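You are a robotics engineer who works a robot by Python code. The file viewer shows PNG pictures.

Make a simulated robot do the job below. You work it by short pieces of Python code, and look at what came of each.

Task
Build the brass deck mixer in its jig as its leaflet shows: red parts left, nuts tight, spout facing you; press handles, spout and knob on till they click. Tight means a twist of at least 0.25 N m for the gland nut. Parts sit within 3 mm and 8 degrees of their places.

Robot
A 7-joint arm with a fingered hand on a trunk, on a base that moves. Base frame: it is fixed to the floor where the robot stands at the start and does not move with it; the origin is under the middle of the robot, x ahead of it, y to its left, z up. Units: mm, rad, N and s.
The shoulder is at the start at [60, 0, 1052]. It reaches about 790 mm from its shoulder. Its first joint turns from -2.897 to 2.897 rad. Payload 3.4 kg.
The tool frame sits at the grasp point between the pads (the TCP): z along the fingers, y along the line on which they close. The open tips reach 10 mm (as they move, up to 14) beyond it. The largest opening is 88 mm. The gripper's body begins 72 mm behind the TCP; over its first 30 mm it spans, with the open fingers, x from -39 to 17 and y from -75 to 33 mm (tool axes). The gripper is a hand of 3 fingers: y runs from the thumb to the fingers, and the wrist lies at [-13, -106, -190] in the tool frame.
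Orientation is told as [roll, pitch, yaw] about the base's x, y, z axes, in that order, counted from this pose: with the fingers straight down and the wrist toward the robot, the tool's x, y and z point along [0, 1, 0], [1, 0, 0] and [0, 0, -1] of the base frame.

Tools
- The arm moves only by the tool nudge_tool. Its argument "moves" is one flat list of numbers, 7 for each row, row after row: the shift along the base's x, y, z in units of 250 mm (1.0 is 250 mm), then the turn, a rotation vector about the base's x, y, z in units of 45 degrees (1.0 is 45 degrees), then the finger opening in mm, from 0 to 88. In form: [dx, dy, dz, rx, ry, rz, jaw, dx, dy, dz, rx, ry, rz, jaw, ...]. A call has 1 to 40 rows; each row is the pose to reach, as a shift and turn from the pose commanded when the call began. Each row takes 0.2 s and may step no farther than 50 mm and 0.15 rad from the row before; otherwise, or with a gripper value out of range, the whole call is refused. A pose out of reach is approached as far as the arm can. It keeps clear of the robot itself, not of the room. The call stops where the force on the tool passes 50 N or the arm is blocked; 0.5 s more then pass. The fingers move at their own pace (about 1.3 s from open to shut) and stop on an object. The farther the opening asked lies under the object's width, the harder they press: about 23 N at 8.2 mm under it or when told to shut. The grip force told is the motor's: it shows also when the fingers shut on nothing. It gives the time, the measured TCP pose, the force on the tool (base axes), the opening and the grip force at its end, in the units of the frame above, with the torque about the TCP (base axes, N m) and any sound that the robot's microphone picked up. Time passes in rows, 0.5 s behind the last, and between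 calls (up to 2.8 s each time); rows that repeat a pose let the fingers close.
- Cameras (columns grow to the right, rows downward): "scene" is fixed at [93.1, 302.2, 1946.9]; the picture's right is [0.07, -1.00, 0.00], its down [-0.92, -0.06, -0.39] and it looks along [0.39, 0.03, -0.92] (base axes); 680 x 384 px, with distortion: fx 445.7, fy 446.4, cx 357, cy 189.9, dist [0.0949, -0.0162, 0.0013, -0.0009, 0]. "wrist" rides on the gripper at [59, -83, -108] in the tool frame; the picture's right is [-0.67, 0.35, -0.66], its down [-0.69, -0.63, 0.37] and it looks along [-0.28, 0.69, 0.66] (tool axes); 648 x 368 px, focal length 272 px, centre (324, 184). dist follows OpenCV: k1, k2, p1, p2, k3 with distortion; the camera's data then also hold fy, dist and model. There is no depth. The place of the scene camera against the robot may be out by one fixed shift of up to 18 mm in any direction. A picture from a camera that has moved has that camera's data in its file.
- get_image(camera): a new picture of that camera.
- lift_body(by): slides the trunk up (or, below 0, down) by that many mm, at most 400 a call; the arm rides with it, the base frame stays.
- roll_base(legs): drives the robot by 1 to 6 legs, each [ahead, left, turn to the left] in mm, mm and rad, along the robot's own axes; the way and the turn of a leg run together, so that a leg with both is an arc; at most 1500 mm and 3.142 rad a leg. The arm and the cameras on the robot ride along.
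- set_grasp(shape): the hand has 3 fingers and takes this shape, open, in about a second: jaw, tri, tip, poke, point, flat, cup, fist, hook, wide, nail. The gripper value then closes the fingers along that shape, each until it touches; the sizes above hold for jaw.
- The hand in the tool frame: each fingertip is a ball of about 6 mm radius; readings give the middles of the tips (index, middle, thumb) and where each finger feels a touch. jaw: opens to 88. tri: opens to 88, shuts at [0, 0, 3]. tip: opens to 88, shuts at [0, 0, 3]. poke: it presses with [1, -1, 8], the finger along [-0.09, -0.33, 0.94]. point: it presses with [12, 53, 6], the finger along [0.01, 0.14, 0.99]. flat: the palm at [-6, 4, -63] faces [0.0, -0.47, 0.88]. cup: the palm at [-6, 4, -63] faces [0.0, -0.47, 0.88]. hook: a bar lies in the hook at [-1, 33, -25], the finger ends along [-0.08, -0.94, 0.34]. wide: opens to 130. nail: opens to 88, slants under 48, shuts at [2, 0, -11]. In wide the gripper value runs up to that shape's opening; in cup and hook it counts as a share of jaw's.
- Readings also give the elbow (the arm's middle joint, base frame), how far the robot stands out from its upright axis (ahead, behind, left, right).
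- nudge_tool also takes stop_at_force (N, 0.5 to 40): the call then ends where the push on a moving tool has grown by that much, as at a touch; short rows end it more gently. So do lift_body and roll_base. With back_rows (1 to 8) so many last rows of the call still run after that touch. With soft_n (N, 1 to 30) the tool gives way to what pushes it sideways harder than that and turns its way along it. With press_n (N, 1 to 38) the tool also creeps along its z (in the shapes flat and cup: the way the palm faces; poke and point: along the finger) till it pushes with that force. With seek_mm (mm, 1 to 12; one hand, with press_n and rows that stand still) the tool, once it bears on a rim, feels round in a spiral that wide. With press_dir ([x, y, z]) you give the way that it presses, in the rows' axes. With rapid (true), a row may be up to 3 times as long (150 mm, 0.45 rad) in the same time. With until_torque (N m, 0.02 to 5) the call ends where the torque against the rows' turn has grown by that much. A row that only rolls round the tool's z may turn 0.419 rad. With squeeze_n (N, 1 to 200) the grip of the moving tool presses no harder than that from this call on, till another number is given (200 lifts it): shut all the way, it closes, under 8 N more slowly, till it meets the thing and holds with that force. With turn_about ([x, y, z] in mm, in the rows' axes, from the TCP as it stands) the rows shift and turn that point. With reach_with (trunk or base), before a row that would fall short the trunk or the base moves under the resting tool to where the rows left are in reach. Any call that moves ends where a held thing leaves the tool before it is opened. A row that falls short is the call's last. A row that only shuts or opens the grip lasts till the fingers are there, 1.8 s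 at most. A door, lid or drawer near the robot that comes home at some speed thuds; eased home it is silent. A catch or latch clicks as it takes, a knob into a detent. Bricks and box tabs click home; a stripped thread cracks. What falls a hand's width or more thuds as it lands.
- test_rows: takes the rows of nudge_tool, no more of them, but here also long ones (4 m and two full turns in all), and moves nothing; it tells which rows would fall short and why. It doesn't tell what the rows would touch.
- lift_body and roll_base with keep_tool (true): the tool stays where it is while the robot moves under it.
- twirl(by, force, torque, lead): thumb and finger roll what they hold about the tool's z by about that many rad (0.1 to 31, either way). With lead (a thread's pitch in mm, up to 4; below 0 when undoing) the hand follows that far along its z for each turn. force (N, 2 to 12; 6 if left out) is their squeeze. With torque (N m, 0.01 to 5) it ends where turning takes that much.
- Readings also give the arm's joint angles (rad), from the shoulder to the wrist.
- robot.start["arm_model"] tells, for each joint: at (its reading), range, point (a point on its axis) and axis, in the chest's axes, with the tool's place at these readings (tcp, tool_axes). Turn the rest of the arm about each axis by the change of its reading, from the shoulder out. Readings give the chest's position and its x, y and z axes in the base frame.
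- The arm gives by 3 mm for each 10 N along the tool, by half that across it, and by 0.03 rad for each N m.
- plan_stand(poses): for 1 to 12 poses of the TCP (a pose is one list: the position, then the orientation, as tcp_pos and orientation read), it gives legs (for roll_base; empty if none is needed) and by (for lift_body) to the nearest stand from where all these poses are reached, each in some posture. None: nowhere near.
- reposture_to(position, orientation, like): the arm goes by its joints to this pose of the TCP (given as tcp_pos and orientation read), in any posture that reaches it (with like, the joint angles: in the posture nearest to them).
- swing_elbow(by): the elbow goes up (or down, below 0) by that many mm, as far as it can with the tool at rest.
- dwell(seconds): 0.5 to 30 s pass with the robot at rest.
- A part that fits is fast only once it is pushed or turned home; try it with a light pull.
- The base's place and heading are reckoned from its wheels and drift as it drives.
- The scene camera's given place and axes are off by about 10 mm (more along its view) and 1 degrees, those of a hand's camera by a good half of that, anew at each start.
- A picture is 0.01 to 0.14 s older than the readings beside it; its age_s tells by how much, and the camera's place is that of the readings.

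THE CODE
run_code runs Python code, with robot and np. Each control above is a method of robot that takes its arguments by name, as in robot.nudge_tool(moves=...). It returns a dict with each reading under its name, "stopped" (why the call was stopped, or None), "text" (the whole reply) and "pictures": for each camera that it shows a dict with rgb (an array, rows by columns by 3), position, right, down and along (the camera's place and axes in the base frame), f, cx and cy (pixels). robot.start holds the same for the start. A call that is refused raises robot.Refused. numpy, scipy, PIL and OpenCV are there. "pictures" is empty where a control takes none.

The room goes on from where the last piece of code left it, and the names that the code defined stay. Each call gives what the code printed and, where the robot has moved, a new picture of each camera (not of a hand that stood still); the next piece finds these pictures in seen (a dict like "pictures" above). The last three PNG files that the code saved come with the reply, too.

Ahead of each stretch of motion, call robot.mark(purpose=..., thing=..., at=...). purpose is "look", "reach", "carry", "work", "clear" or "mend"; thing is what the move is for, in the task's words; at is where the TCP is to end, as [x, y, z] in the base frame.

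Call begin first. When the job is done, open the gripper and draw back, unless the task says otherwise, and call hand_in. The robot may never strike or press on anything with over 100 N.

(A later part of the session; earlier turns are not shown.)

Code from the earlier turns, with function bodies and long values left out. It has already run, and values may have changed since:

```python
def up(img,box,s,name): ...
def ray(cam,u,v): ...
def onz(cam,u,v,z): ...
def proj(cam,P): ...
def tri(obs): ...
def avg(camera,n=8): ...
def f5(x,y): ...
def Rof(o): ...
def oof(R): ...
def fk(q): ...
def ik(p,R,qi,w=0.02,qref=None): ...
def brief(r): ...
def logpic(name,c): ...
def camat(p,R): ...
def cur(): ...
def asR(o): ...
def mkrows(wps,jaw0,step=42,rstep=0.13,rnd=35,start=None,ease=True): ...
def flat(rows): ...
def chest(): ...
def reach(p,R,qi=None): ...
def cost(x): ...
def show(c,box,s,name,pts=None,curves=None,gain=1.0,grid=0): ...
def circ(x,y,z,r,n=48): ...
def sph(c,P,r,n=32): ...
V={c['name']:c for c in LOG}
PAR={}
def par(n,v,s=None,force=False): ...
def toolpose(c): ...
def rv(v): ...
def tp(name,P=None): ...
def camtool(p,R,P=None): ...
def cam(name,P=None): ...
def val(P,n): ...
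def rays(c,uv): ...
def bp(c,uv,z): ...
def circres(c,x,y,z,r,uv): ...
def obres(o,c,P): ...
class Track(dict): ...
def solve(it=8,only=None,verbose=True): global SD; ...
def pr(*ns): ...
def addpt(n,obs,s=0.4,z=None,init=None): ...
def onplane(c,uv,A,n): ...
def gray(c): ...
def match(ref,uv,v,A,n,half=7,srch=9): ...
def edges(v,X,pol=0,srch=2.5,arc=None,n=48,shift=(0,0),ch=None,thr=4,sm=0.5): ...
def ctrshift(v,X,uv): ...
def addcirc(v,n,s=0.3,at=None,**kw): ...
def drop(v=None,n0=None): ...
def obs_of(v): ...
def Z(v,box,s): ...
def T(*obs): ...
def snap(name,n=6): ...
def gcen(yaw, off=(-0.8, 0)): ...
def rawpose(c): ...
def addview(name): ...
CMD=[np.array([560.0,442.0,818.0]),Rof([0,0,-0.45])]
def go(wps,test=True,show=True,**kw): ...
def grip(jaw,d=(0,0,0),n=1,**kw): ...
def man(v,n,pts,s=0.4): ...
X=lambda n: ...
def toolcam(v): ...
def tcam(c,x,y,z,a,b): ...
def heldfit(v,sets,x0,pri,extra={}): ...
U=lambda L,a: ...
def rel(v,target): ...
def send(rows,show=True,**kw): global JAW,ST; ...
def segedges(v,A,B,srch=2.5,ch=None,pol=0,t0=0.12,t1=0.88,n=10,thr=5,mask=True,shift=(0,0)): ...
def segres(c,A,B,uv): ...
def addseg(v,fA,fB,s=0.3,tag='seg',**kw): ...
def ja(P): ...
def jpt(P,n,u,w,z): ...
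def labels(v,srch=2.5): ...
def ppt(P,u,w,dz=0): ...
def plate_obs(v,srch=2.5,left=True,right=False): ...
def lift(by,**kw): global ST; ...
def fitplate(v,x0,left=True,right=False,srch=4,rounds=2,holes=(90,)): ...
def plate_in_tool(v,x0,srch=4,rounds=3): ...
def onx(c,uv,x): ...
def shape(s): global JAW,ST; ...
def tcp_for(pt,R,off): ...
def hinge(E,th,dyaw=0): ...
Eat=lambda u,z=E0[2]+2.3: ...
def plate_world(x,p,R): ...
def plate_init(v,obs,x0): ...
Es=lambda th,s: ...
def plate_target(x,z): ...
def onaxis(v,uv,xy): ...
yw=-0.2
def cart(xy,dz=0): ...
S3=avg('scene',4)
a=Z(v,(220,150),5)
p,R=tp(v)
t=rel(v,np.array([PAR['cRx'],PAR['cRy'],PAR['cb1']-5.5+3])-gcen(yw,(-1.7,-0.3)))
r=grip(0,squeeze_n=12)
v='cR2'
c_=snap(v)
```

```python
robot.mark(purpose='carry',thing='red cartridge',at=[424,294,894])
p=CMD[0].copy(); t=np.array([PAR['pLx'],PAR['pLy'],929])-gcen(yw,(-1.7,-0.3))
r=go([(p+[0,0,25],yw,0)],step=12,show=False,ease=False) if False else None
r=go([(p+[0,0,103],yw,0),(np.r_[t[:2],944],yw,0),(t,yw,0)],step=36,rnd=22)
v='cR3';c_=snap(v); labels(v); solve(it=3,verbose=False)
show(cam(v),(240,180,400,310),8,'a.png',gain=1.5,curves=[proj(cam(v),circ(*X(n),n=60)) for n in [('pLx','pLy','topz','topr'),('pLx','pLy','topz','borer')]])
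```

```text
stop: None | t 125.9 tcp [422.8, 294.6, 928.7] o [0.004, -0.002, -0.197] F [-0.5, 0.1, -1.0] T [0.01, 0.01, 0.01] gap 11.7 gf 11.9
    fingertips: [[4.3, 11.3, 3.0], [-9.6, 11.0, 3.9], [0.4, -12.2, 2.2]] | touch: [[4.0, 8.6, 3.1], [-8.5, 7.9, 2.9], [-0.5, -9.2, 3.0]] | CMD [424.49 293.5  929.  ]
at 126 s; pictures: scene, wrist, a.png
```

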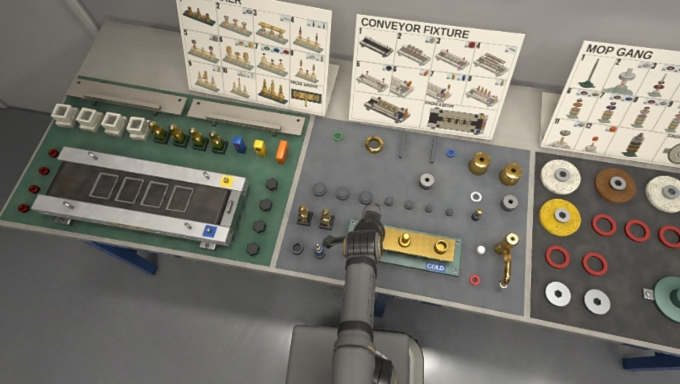

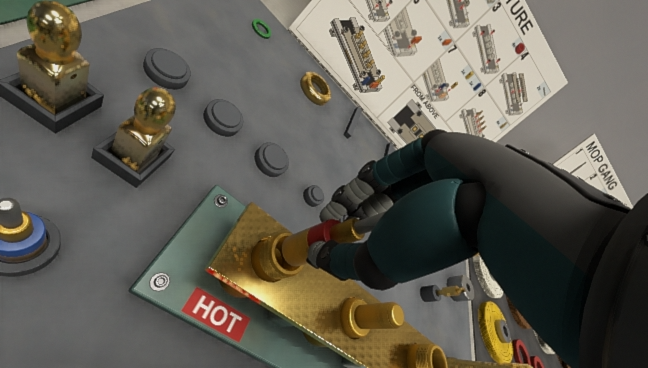

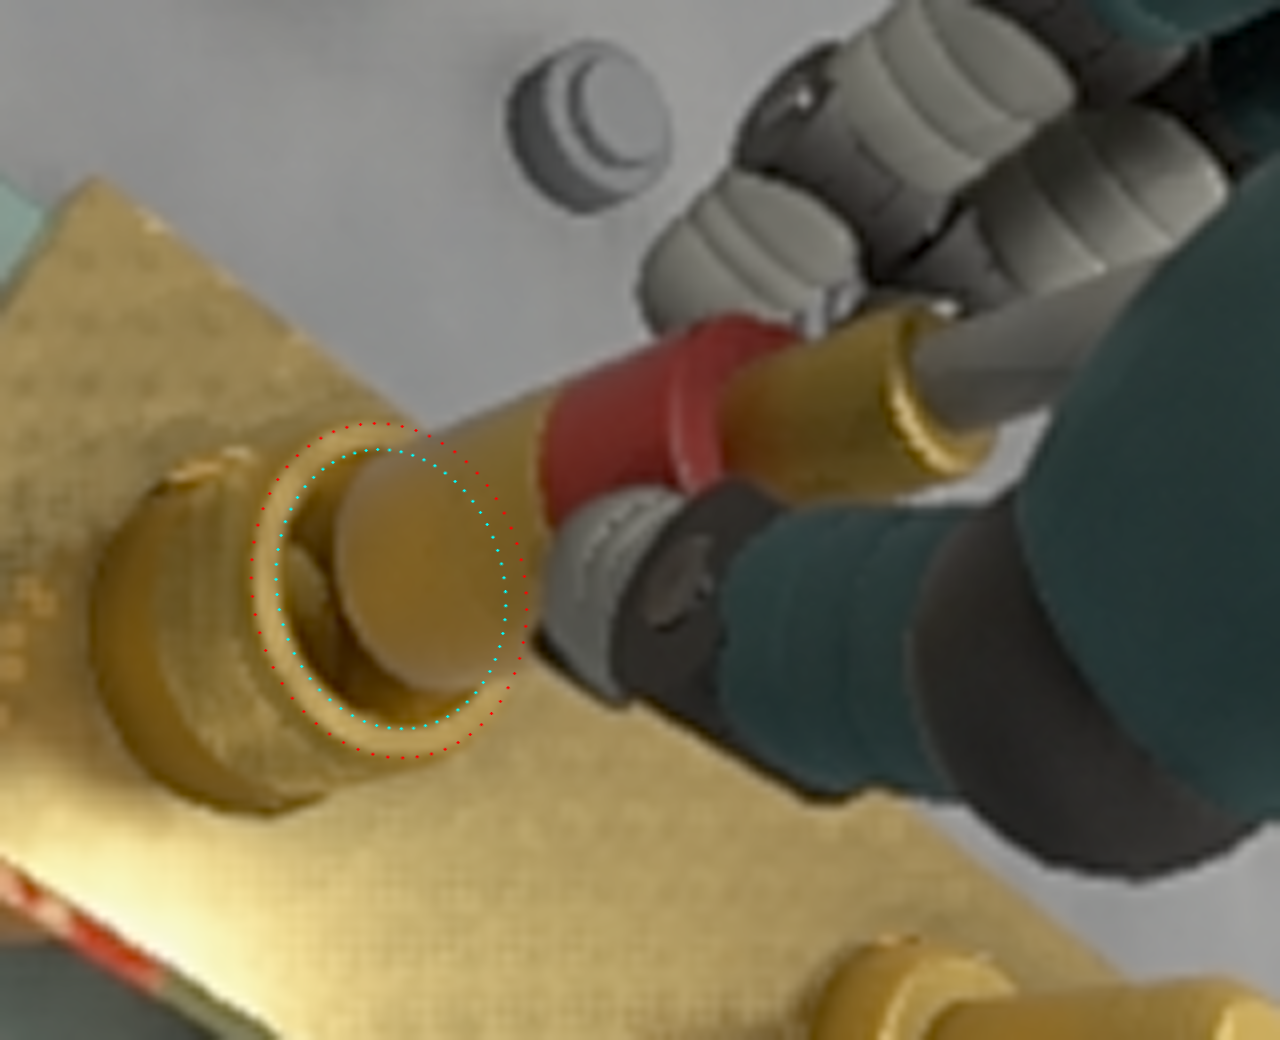

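```python
addcirc(v,('pLx','pLy','topz','borer'),pol=1,srch=1.8,arc=(90,250)); solve(it=3,verbose=False)
a=Z(v,(240,180),8)
sets=[(0,10,U([(672,420),(685,355),(735,313),(785,325),(685,485)],a)),(13.6,10,U([(541,465),(552,410),(552,520)],a)),('L','rb',U([(333,550),(345,495),(375,460),(350,620),(395,672),(445,693)],a)),(-15.5,5.7,U([(888,360),(905,315),(905,425),(950,472),(990,450)],a))]
h,cv_=heldfit(v,sets,[-1.9,-0.3,-2.5,0,0],[.7,.7,.8,.03,.03],dict(L=(38.6,0.5),rb=(10.2,0.4)))
def report(v,h,dz,target):
    p,R=tp(v); Rp=R@rv([h[3],h[4],0]); B=p+R@h[:3]+Rp@[0,0,dz]
    d=np.array(target)-B[:2]; print('end at',B,'axis',(Rp[:,2]*1000).round(),'shift',d); return B,Rp[:,2],d
B,axs,d=report(v,h,38.6,(PAR['pLx'],PAR['pLy']))
show(cam(v),(240,180,400,310),8,'a.png',gain=1.5,curves=cv_)
```

```text
held [-2.54  1.26 -2.04] tilt [34.69 27.51] {'L': np.float64(38.54), 'rb': np.float64(9.98)} sd [0.33 0.48 0.62] [7.9  5.95] chi 21.7
end at [423.04 293.39 891.45] axis [ -25.   37. -999.] shift [ 0.91 -1.46]
at 126 s; pictures: a.png
```

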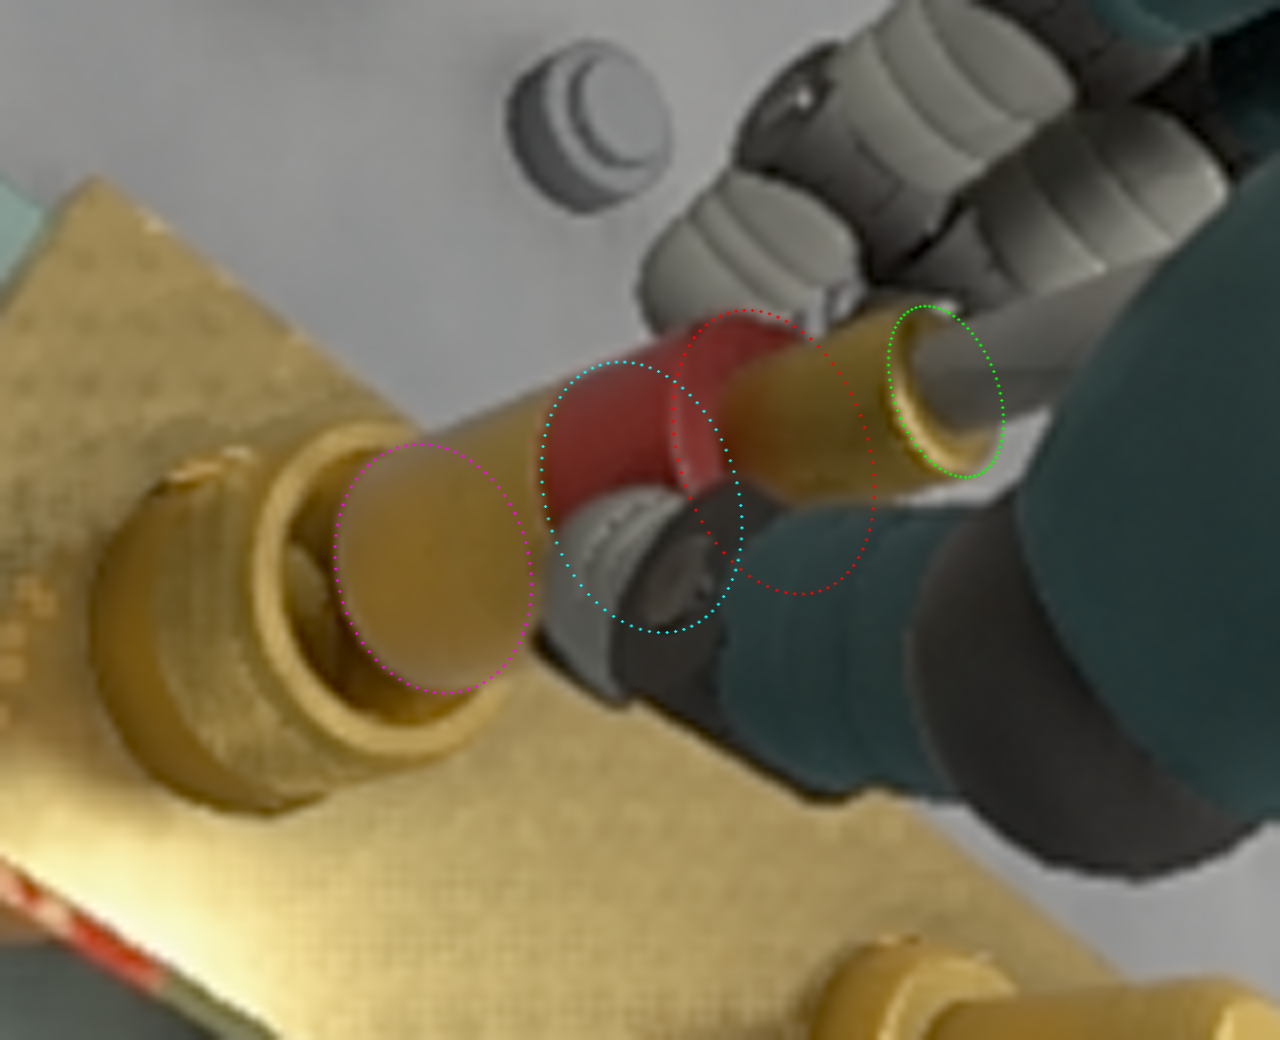

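```python
def aligned(v,h,dz,target,k=1.0):
    """commanded pose (same height) that puts the part's point dz on the target axis, upright"""
    p,R=tp(v); Rp=R@rv([h[3],h[4],0]); ax_=Rp[:,2]; dR=rv(k*np.cross(ax_,[0,0,-1.]))
    off=R@h[:3]+Rp@[0,0,dz]; B=p+off; pn=np.r_[target,B[2]]-dR@off
    return CMD[0]+(pn-p),dR@CMD[1],B[2]
tc,Rc,zb=aligned(v,h,38.6,(PAR['pLx'],PAR['pLy']),k=0.8); print(tc-CMD[0])
r=go([(tc+[0,0,-4],Rc,0),(tc+[0,0,856-zb-1],Rc,0)],step=8,rnd=1,stop_at_force=4)
v='cR4';c_=snap(v); print(tp(v)[0])
show(c_,(260,170,420,300),8,'a.png',gain=1.5)
```

```text
[ 0.17 -0.39 -0.06]
stop: stopped in row 6: the force on the tool changed by as much as was asked; the commanded pose now lies on the row's line, as far along as the tool got | t 128.2 tcp [425.3, 293.3, 895.8] o [-0.026, -0.03, -0.198] F [-0.1, -0.6, 0.0] T [0.01, 0.03, 0.0] gap 11.7 gf 11.8
    fingertips: [[4.3, 11.3, 3.0], [-9.6, 11.0, 3.9], [0.4, -12.2, 2.2]] | touch: [[2.7, 7.6, 3.1], [-8.7, 7.8, 3.1], [-0.2, -9.6, 1.7]] | CMD [424.66 293.11 895.78]
[425.48 294.13 895.09]
at 128 s; pictures: scene, wrist, a.png
```

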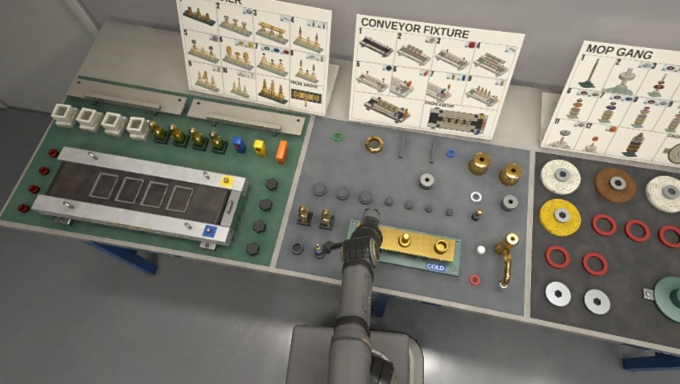

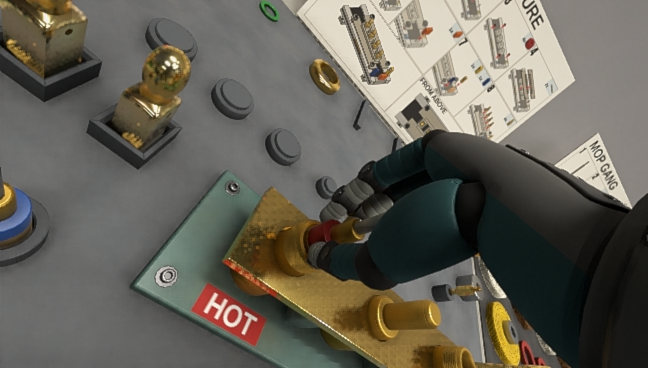

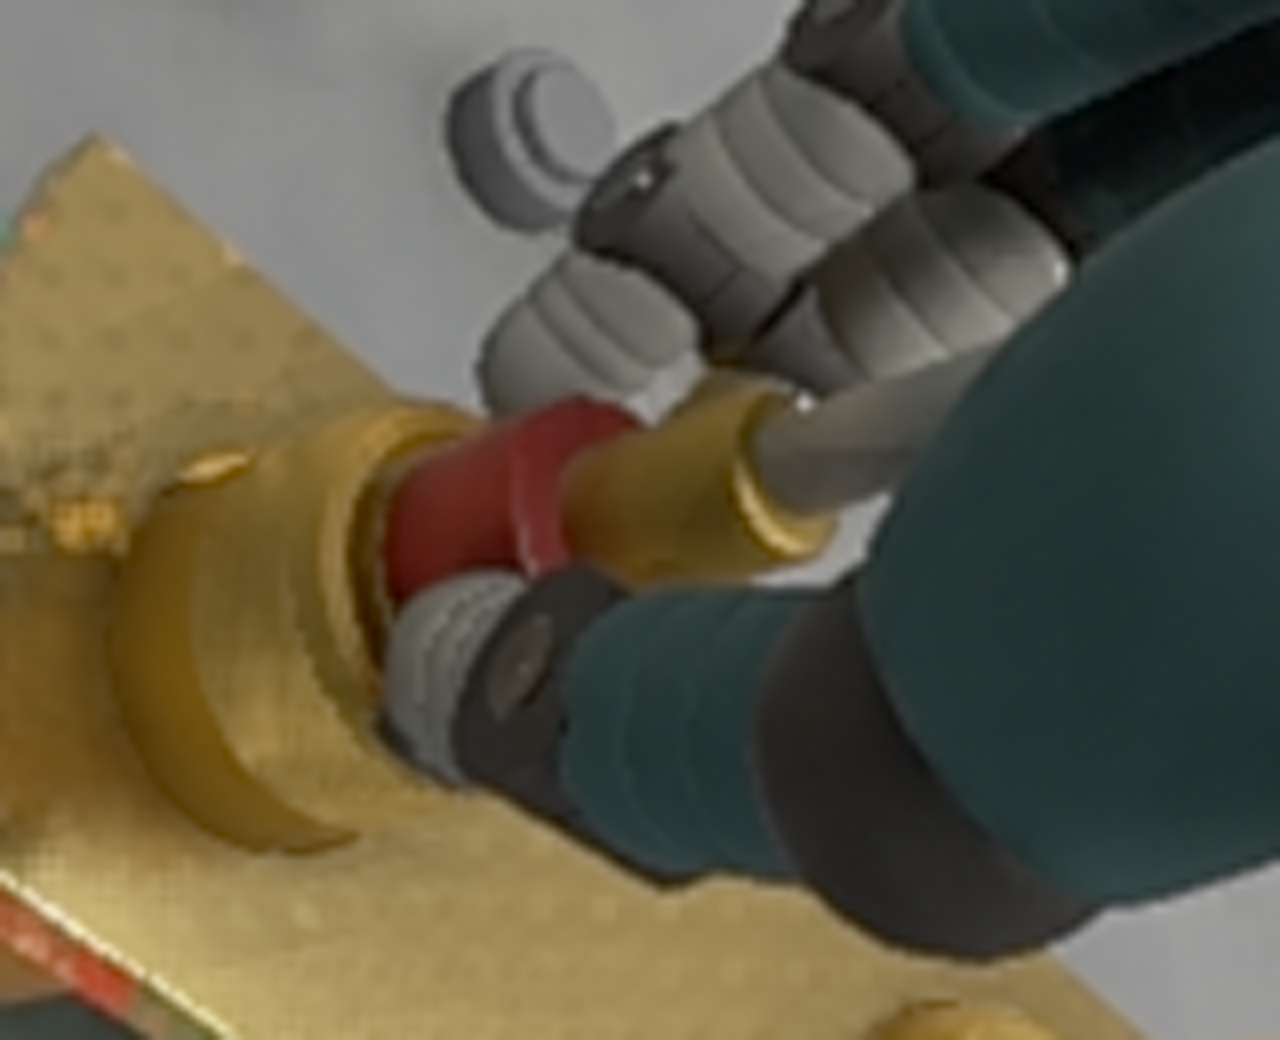

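```python
robot.mark(purpose='clear',thing='red cartridge',at=[425,293,960])
r=grip(36,show=False)
robot.mark(purpose='reach',thing='blue cartridge',at=[383,419,841])
yw=-0.15; p=CMD[0].copy(); t=np.array([PAR['cBx'],PAR['cBy'],0])-gcen(yw,(-1.9,0.3))
r=go([(np.r_[p[:2],972],-0.2,36),(np.r_[t[:2],950],yw,36),(np.r_[t[:2],858],yw,36)],rnd=22)
v='cB1';c_=snap(v)
labels(v); e=addcirc(v,('cBx','cBy','matz','choldr'),pol=1,srch=2.5,arc=(100,220)); e2=addcirc(v,('cBx','cBy','cb0','cbr'),pol=-1,ch=(-1,0,1),srch=2.5,arc=(110,220)); solve(it=3,verbose=False)
show(cam(v),(220,150,420,368),5,'a.png',gain=1.4,curves=[proj(cam(v),k) for k in cart((PAR['cBx'],PAR['cBy']))],grid=20)
p,R=tp(v); print('in tool',R.T@(np.array([PAR['cBx'],PAR['cBy'],PAR['cb1']])-p),p,CMD[0],len(e),len(e2))
```

```text
stop: None | t 132.2 tcp [382.5, 420.9, 858.6] o [0.003, -0.006, -0.15] F [-0.5, 0.9, 0.9] T [0.0, 0.04, -0.02] gap 35.6 gf 0.1
    fingertips: [[6.4, 24.0, 3.0], [-9.2, 24.4, 4.4], [0.0, -24.6, 3.6]] | CMD [382.49 419.65 858.  ]
in tool [-3.29  0.56 14.26] [382.23 420.76 857.15] [382.49 419.65 858.  ] 14 7
at 132 s; pictures: scene, wrist, a.png
```

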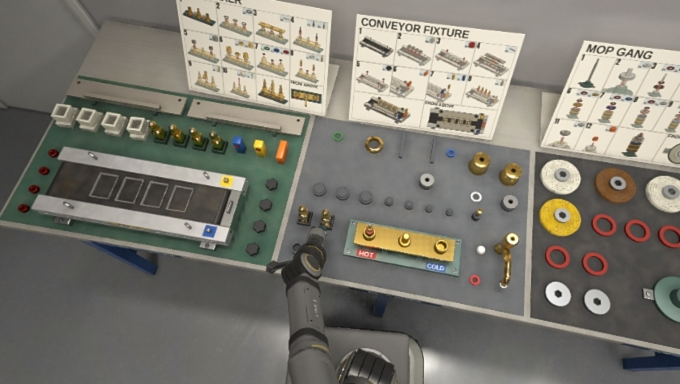

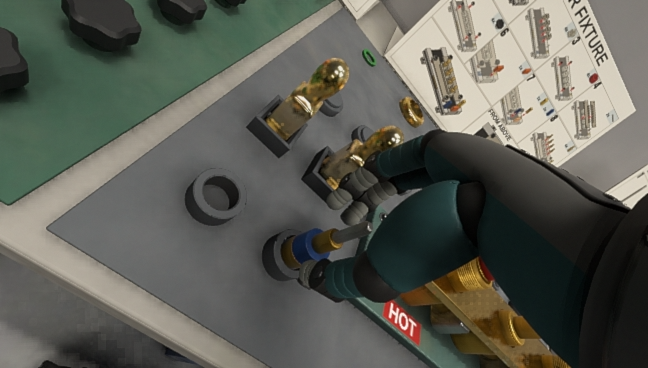

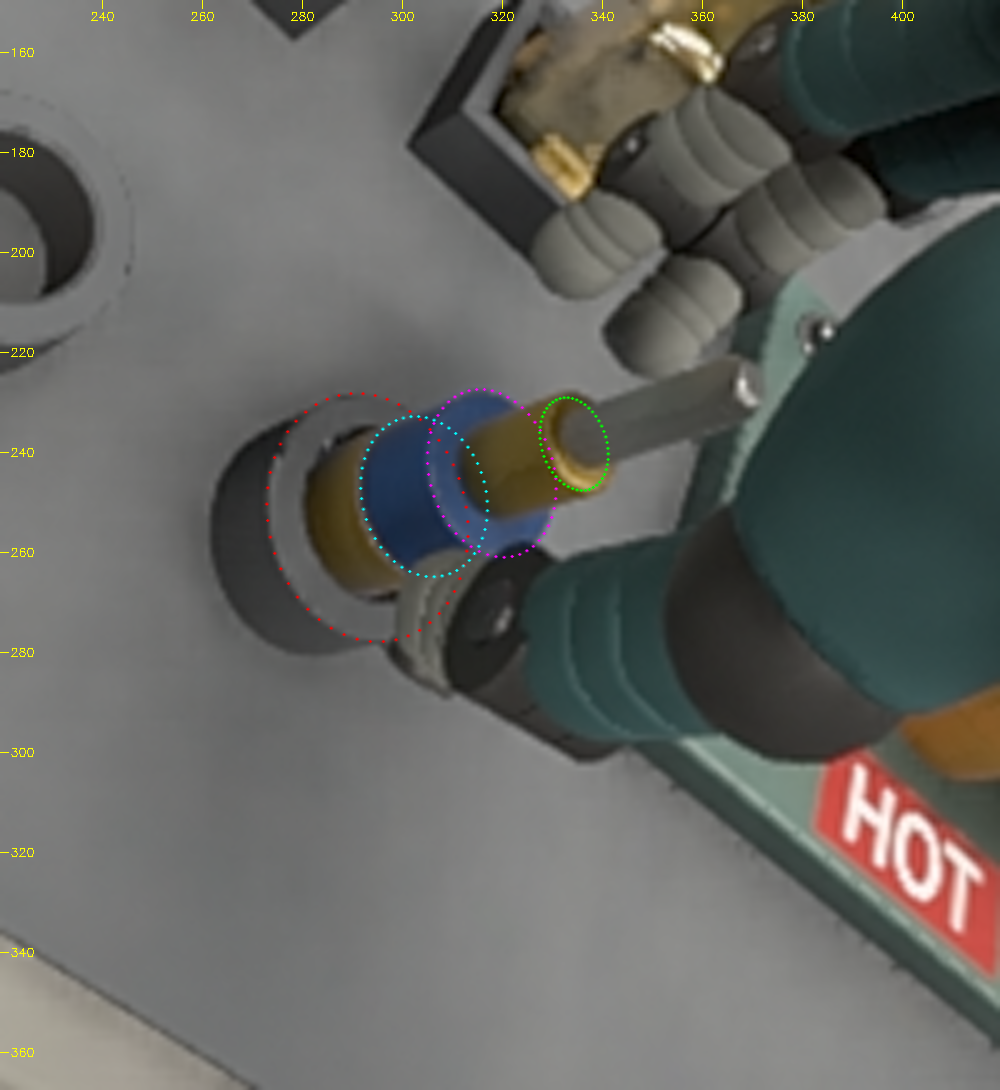

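```python
t=rel(v,np.array([PAR['cBx'],PAR['cBy'],PAR['cb1']-5.5+3])-gcen(yw,(-2.1,0.3)))
r=go([(t,yw,36)],step=12,show=False)
assert not r['stopped']
r=grip(0,squeeze_n=12)
assert 10<r['finger_gap']<17
robot.mark(purpose='carry',thing='blue cartridge',at=[404,115,895])
p=CMD[0].copy(); t=np.array([PAR['pRx'],PAR['pRy'],929])-gcen(yw,(-1.9,0.2))
r=go([(p+[0,0,150],yw,0),(np.r_[t[:2],982],yw,0),(t,yw,0)],step=38,rnd=30)
v='cB3';c_=snap(v); labels(v); addcirc(v,('pRx','pRy','topz','borer'),pol=1,srch=2.5,arc=(90,250)); solve(it=3,verbose=False)
show(cam(v),(240,180,400,310),8,'a.png',gain=1.5,curves=[proj(cam(v),circ(*X(n),n=60)) for n in [('pRx','pRy','topz','topr'),('pRx','pRy','topz','borer')]])
```

```text
stop: None | t 134.9 tcp [383.2, 420.2, 841.0] o [0.003, -0.006, -0.15] F [-0.6, 0.1, 0.1] T [0.0, 0.0, -0.02] gap 11.8 gf 8.6
    mean force: [0.01, -0.03, 0.16] | fingertips: [[4.8, 11.1, 2.3], [-9.8, 10.9, 3.7], [-0.5, -14.3, 2.9]] | touch: [[2.3, 7.7, 3.3], [-7.2, 7.8, 4.1], [0.4, -9.8, 3.2]] | CMD [382.65 418.44 841.24]
stop: None | t 138.5 tcp [404.6, 117.0, 929.3] o [0.003, -0.006, -0.148] F [-0.1, -0.1, -0.7] T [0.03, 0.03, 0.01] gap 11.3 gf 11.9
    fingertips: [[5.1, 9.7, 3.4], [-9.8, 10.9, 3.7], [-0.4, -13.3, 2.1]] | touch: [[2.9, 7.8, 2.8], [-8.5, 7.6, 4.5], [-1.3, -10.2, 2.5]] | CMD [404.4  114.91 929.  ]
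at 138 s; pictures: scene, wrist, a.png
```

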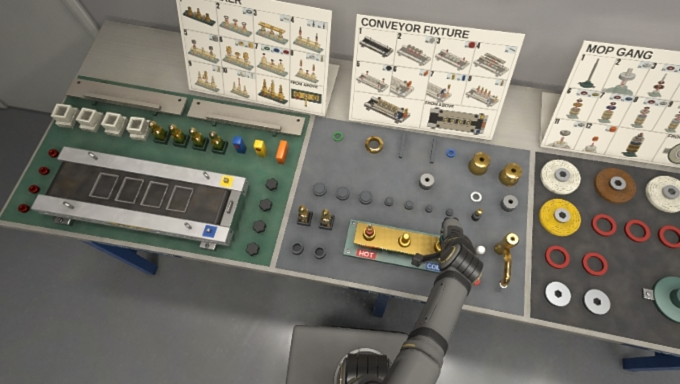

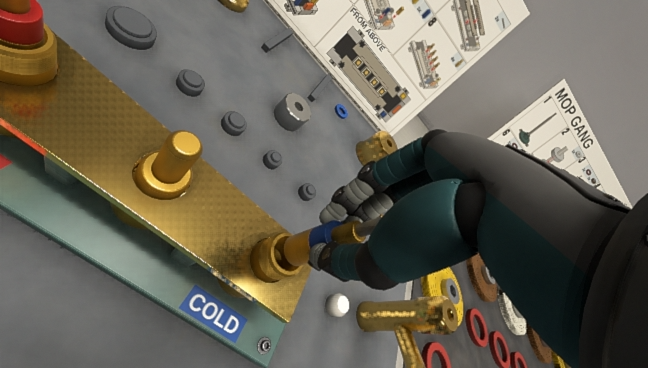

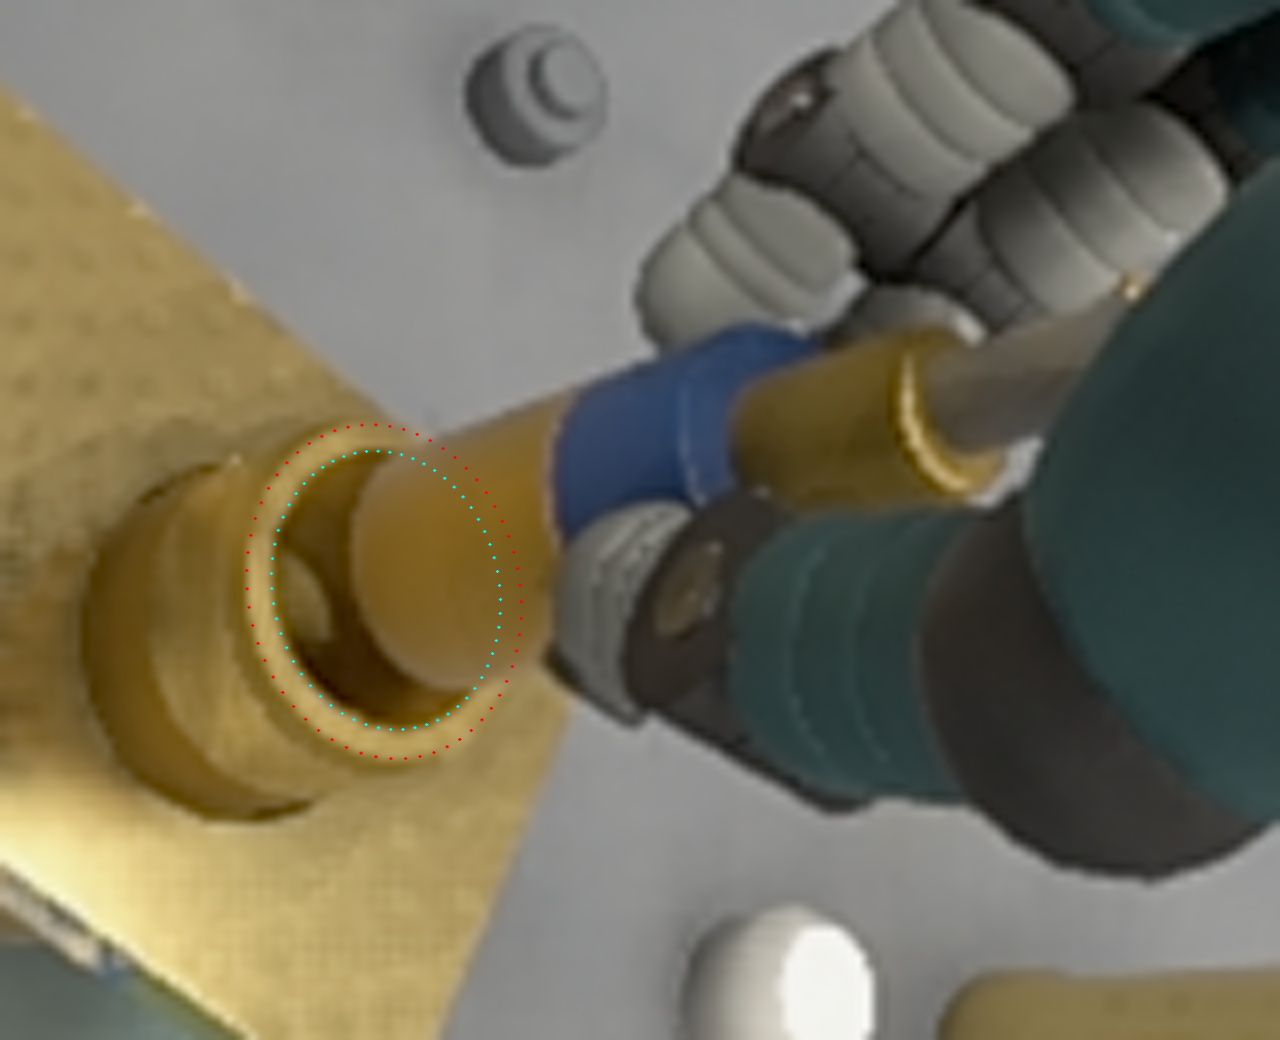

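```python
a=Z(v,(240,180),8)
sets=[(0,10,U([(679,425),(692,362),(742,322),(795,335),(697,497)],a)),(13.6,10,U([(552,475),(565,415),(563,535)],a)),(38.55,10,U([(351,545),(362,492),(392,457),(368,615),(412,668),(462,689)],a)),(-15.5,5.7,U([(897,385),(912,342),(915,450),(960,496),(998,475)],a))]
h,cv_=heldfit(v,sets,[-2.2,-0.3,-2.3,0,0],[.7,.7,.8,.03,.03])
B,axs,d=report(v,h,38.6,(PAR['pRx'],PAR['pRy']))
tc,Rc,zb=aligned(v,h,38.6,(PAR['pRx'],PAR['pRy']),k=0.8); print(tc-CMD[0])
r=go([(tc+[0,0,-4],Rc,0),(tc+[0,0,856-zb-1],Rc,0)],step=8,rnd=1,stop_at_force=4)
v='cB4';c_=snap(v); print(tp(v)[0])
show(c_,(260,170,420,300),6,'a.png',gain=1.5)
show(cam('cB3'),(255,75,405,180),8,'b.png',gain=1.3,grid=10)
```

```text
held [-3.51  0.94 -2.63] tilt [-8.2  24.39] {} sd [0.35 0.48 0.62] [5.79 4.77] chi 30.3
end at [404.93 113.2  892.71] axis [   18.    24. -1000.] shift [-0.32 -0.05]
[ 0.18  0.64 -0.05]
stop: stopped in row 6: the force on the tool changed by as much as was asked; the commanded pose now lies on the row's line, as far along as the tool got | t 140.8 tcp [403.8, 116.4, 895.3] o [-0.019, 0.007, -0.15] F [0.8, 0.8, 0.9] T [-0.01, -0.04, 0.05] gap 11.4 gf 12.3
    fingertips: [[5.1, 9.7, 3.4], [-10.3, 10.8, 3.7], [-1.3, -13.3, 2.0]] | touch: [[3.0, 8.3, 2.6], [-8.3, 8.7, 4.3], [-1.1, -10.5, 2.3]] | CMD [404.58 115.55 895.25]
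[404.48 116.   895.29]
at 141 s; pictures: scene, wrist, a.png, b.png
```

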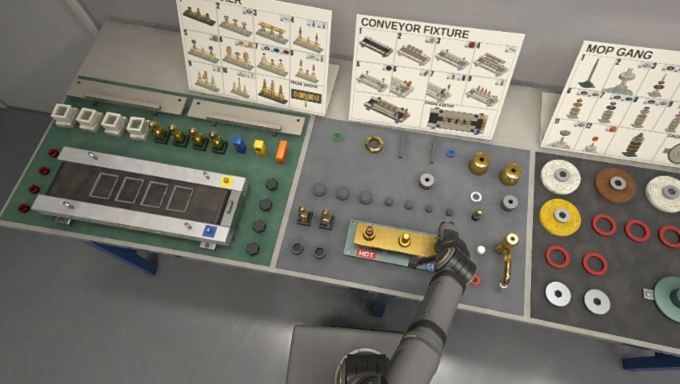

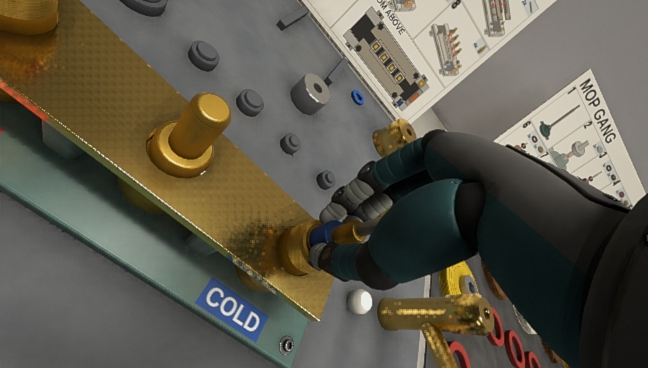

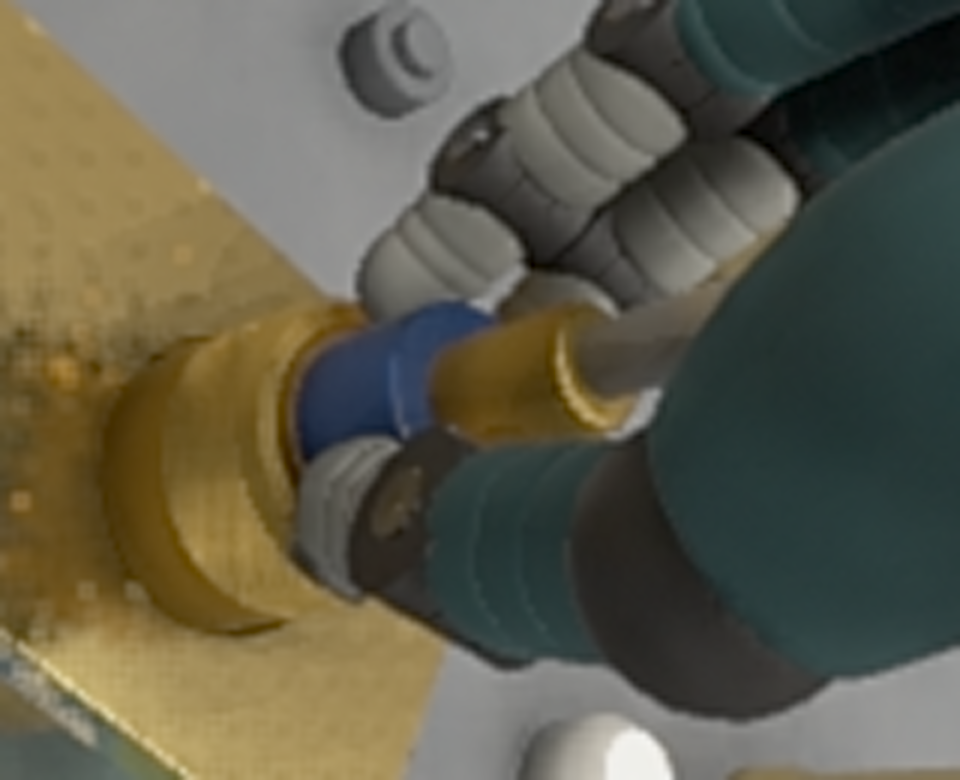

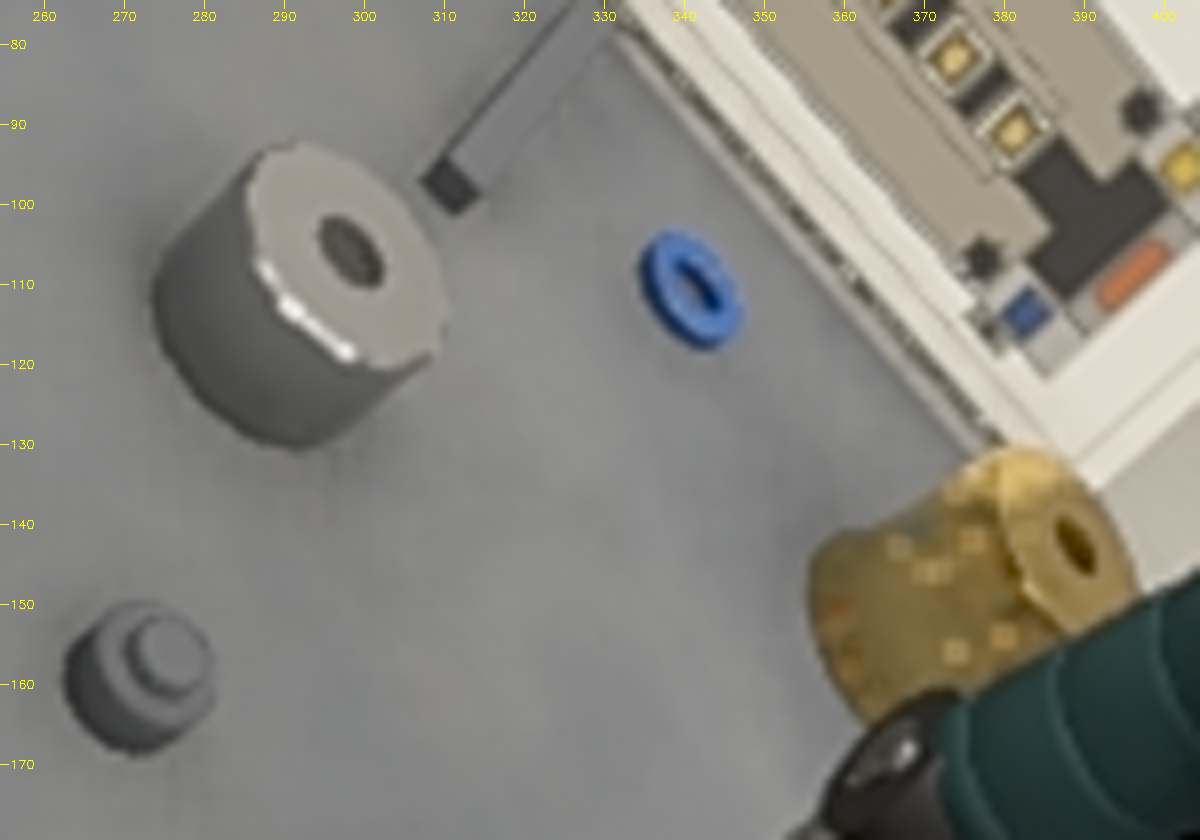

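```python
show(cam('S'),(412,135,532,300),8,'a.png',grid=10,gain=1.1)
show(cam('cB4'),(335,270,525,368),7,'b.png',grid=10,gain=1.3)
show(cam('cR3'),(405,255,505,330),10,'c.png',grid=10,gain=1.3)
```

```text
at 141 s; pictures: a.png, b.png, c.png
```

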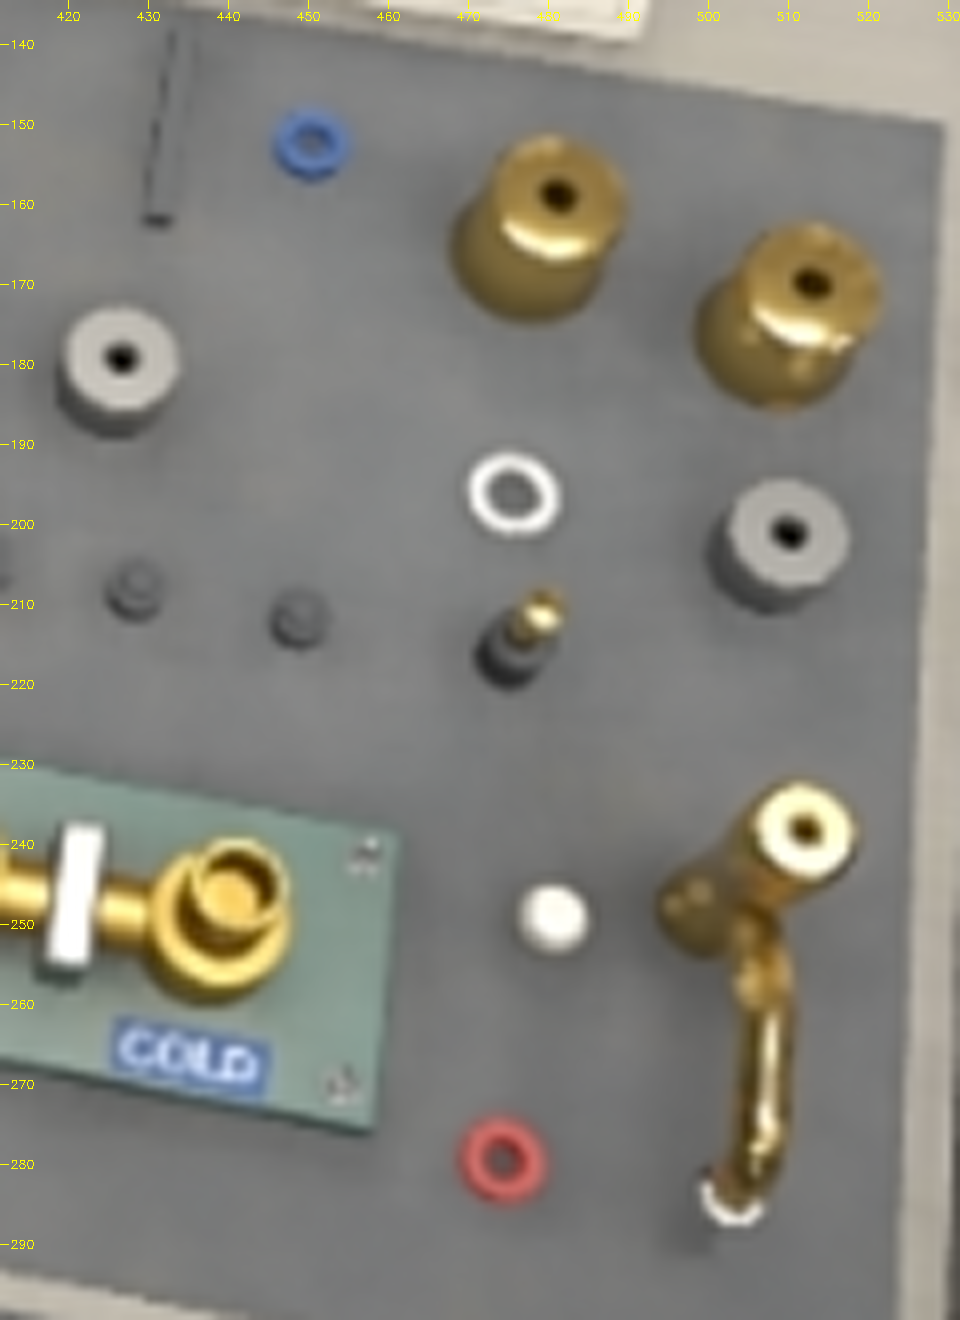

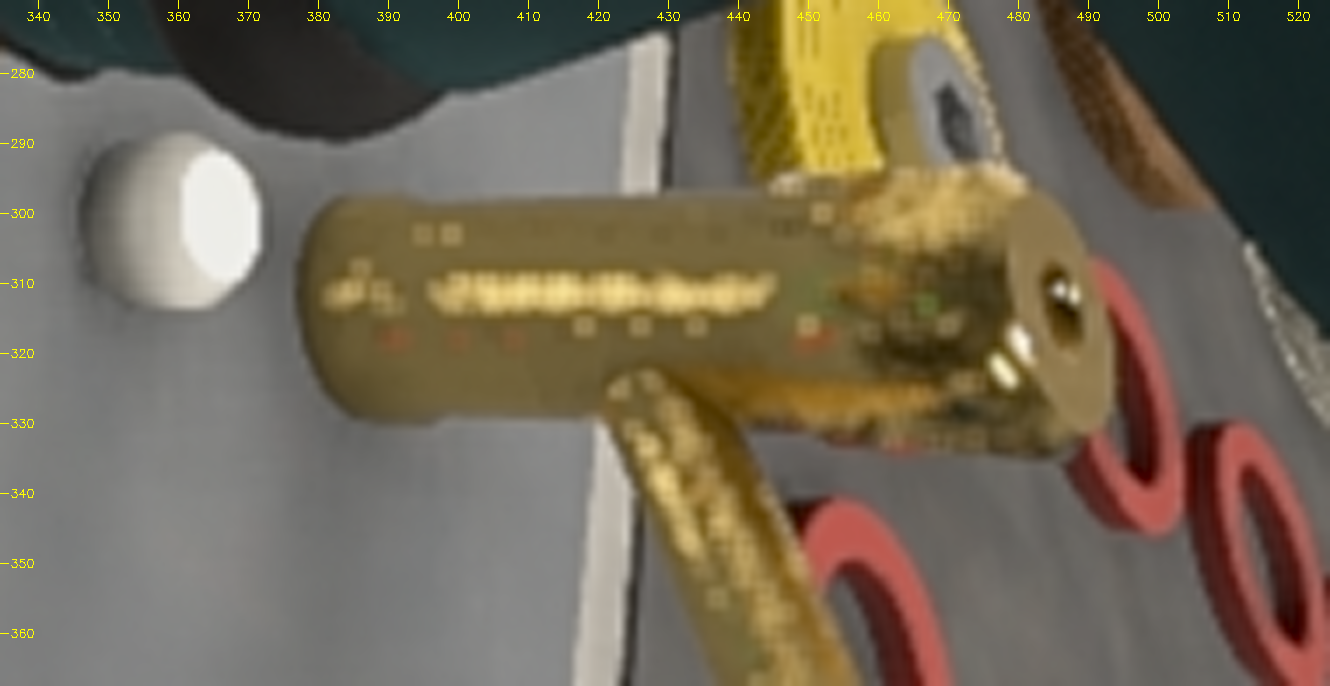

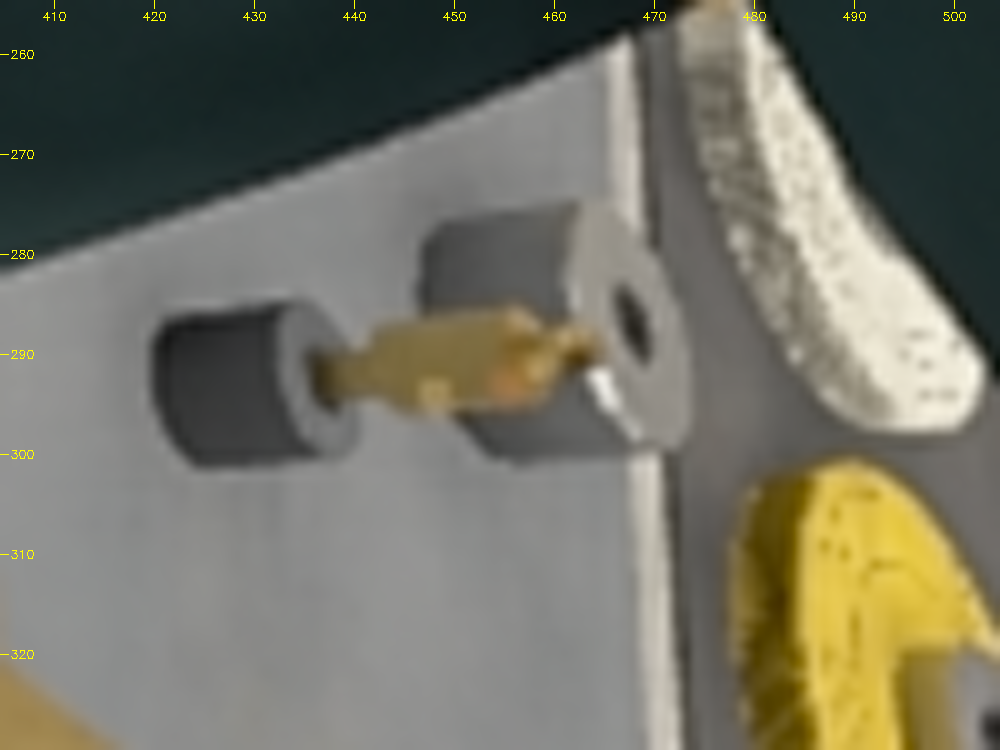

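```python
s=Z('S',(412,135),8); b=Z('cB3',(255,75),8); b4=Z('cB4',(335,270),7); c3=Z('cR3',(405,255),10); l1=Z('pL1',(90,0),4); st=Z('stand',(290,170),5)
addpt('n1',[s(122,358),b(352,252),l1(1042,476)],z='nutz'); addpt('n2',[s(789,533),c3(632,322)],z='nutz')
addpt('blue',[s(311,146),b(691,290),l1(1068,352)]); addpt('sh1',[s(559,195),b(1076,547),l1(1270,418)],z='shrz'); addpt('sh2',[s(813,284)],z='shrz',init=[630,-85,855])
addpt('spout',[s(805,830),b4(1063,308)]); addpt('knob',[s(556,914),b4(222,216),Z('pR1',(150,130),5)(1052,1050)])
addpt('white',[s(514,493),st(766,577),('pM1',415.5,349)],s=0.6); addpt('red',[s(503,1160),Z('pL1',(200,130),4)(953,733)],s=0.6)
addpt('rod',[s(545,603),c3(588,345)],s=0.8)
par('nutr',19)
man('cB3',('n1x','n1y','nutz','nutr'),[b(244,185),b(290,143),b(360,170),b(425,240),b(449,310),b(425,362),b(350,362),b(280,295)])
man('cB3',('n1x','n1y','matz','nutr'),[b(151,300),b(175,375),b(230,430),b(290,450)])
solve(it=5)
for n,z in [('n1','nutz'),('n2','nutz'),('blue','bluez'),('sh1','shrz'),('sh2','shrz'),('spout','spoutz'),('knob','knobz'),('white','whitez'),('red','redz'),('rod','rodz')]: pr(n+'x',n+'y',z)
pr('nutr','matz')
```

```text
chi 256.4 n 253
 big Pnear circ ('g1x', 'g1y', 'gz', 'bossr') 4.6
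 big g3near circ ('g2x', 'g2y', 'tierz', 'tierr') 4.8
n1x=603.4±0.7  n1y=144.5±0.6  nutz=830.3±1.1
n2x=557.8±1.0  n2y=-76.94±1.3  nutz=830.3±1.1
bluex=703.1±1.4  bluey=75.99±1  bluez=807.9±1.5
sh1x=669.8±1.3  sh1y=-0.7986±1.2  shrz=848.4±1.4
sh2x=641.3±1.6  sh2y=-83.72±1.5  shrz=848.4±1.4
spoutx=428.7±1.0  spouty=-50.48±1.5  spoutz=906.6±1.4
knobx=422.2±1.1  knoby=1.409±1.6  knobz=822.3±2.0
whitex=574.5±2.0  whitey=6.677±1.8  whitez=807.7±2.2
redx=344.6±0.9  redy=17.4±1.9  redz=807.8±1.7
rodx=513.4±1.6  rody=13.18±2.5  rodz=865.3±2.0
nutr=19.56±0.26  matz=804.2±1.0
at 141 s; pictures: none, as the robot has not moved
```

```python
robot.mark(purpose='clear',thing='blue cartridge',at=[405,116,960])
r=grip(36,show=False)
CMD[0]=CMD[0]+[0,0.8,-0.3]
robot.mark(purpose='reach',thing='gland nut',at=[603,146,824])
yw=0.0; p=CMD[0].copy(); t=np.array([PAR['n1x'],PAR['n1y'],0])-gcen(yw,(-2,-0.3))
r=go([(np.r_[p[:2],975],-0.15,36),(np.r_[t[:2],930],yw,54),(np.r_[t[:2],848],yw,54)],rnd=25)
v='n1a';c_=snap(v)
def nutc(n,dz=0): return [circ(PAR[n+'x'],PAR[n+'y'],z,r_,n=60) for z,r_ in [(PAR['nutz'],PAR['nutr']),(PAR['matz'],PAR['nutr']),(PAR['nutz'],6.5)]]
show(c_,(240,170,400,320),7,'a.png',gain=1.3,curves=[proj(c_,k) for k in nutc('n1')],grid=20)
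for y_ in [1.2,1.5,1.8,2.1]:
    rows=mkrows([([500,200,980],0.3,54),([424,292,980],y_,54),([424,292,905],y_,54)],54,start=CMD); print(y_,robot.test_rows(moves=flat(rows))['text'].split('\n')[0][:150])
```

```text
stop: None | t 144.8 tcp [603.9, 145.5, 847.2] o [0.003, -0.002, -0.002] F [1.1, 0.9, 0.9] T [0.0, 0.01, 0.03] gap 53.9 gf 0.0
    fingertips: [[5.4, 33.2, 2.9], [-8.9, 33.4, 3.5], [-0.1, -32.8, 2.8]] | CMD [603.73 146.51 848.  ]
1.2 every row is in reach
1.5 every row is in reach
1.8 every row is in reach
2.1 every row is in reach
at 145 s; pictures: scene, wrist, a.png
```

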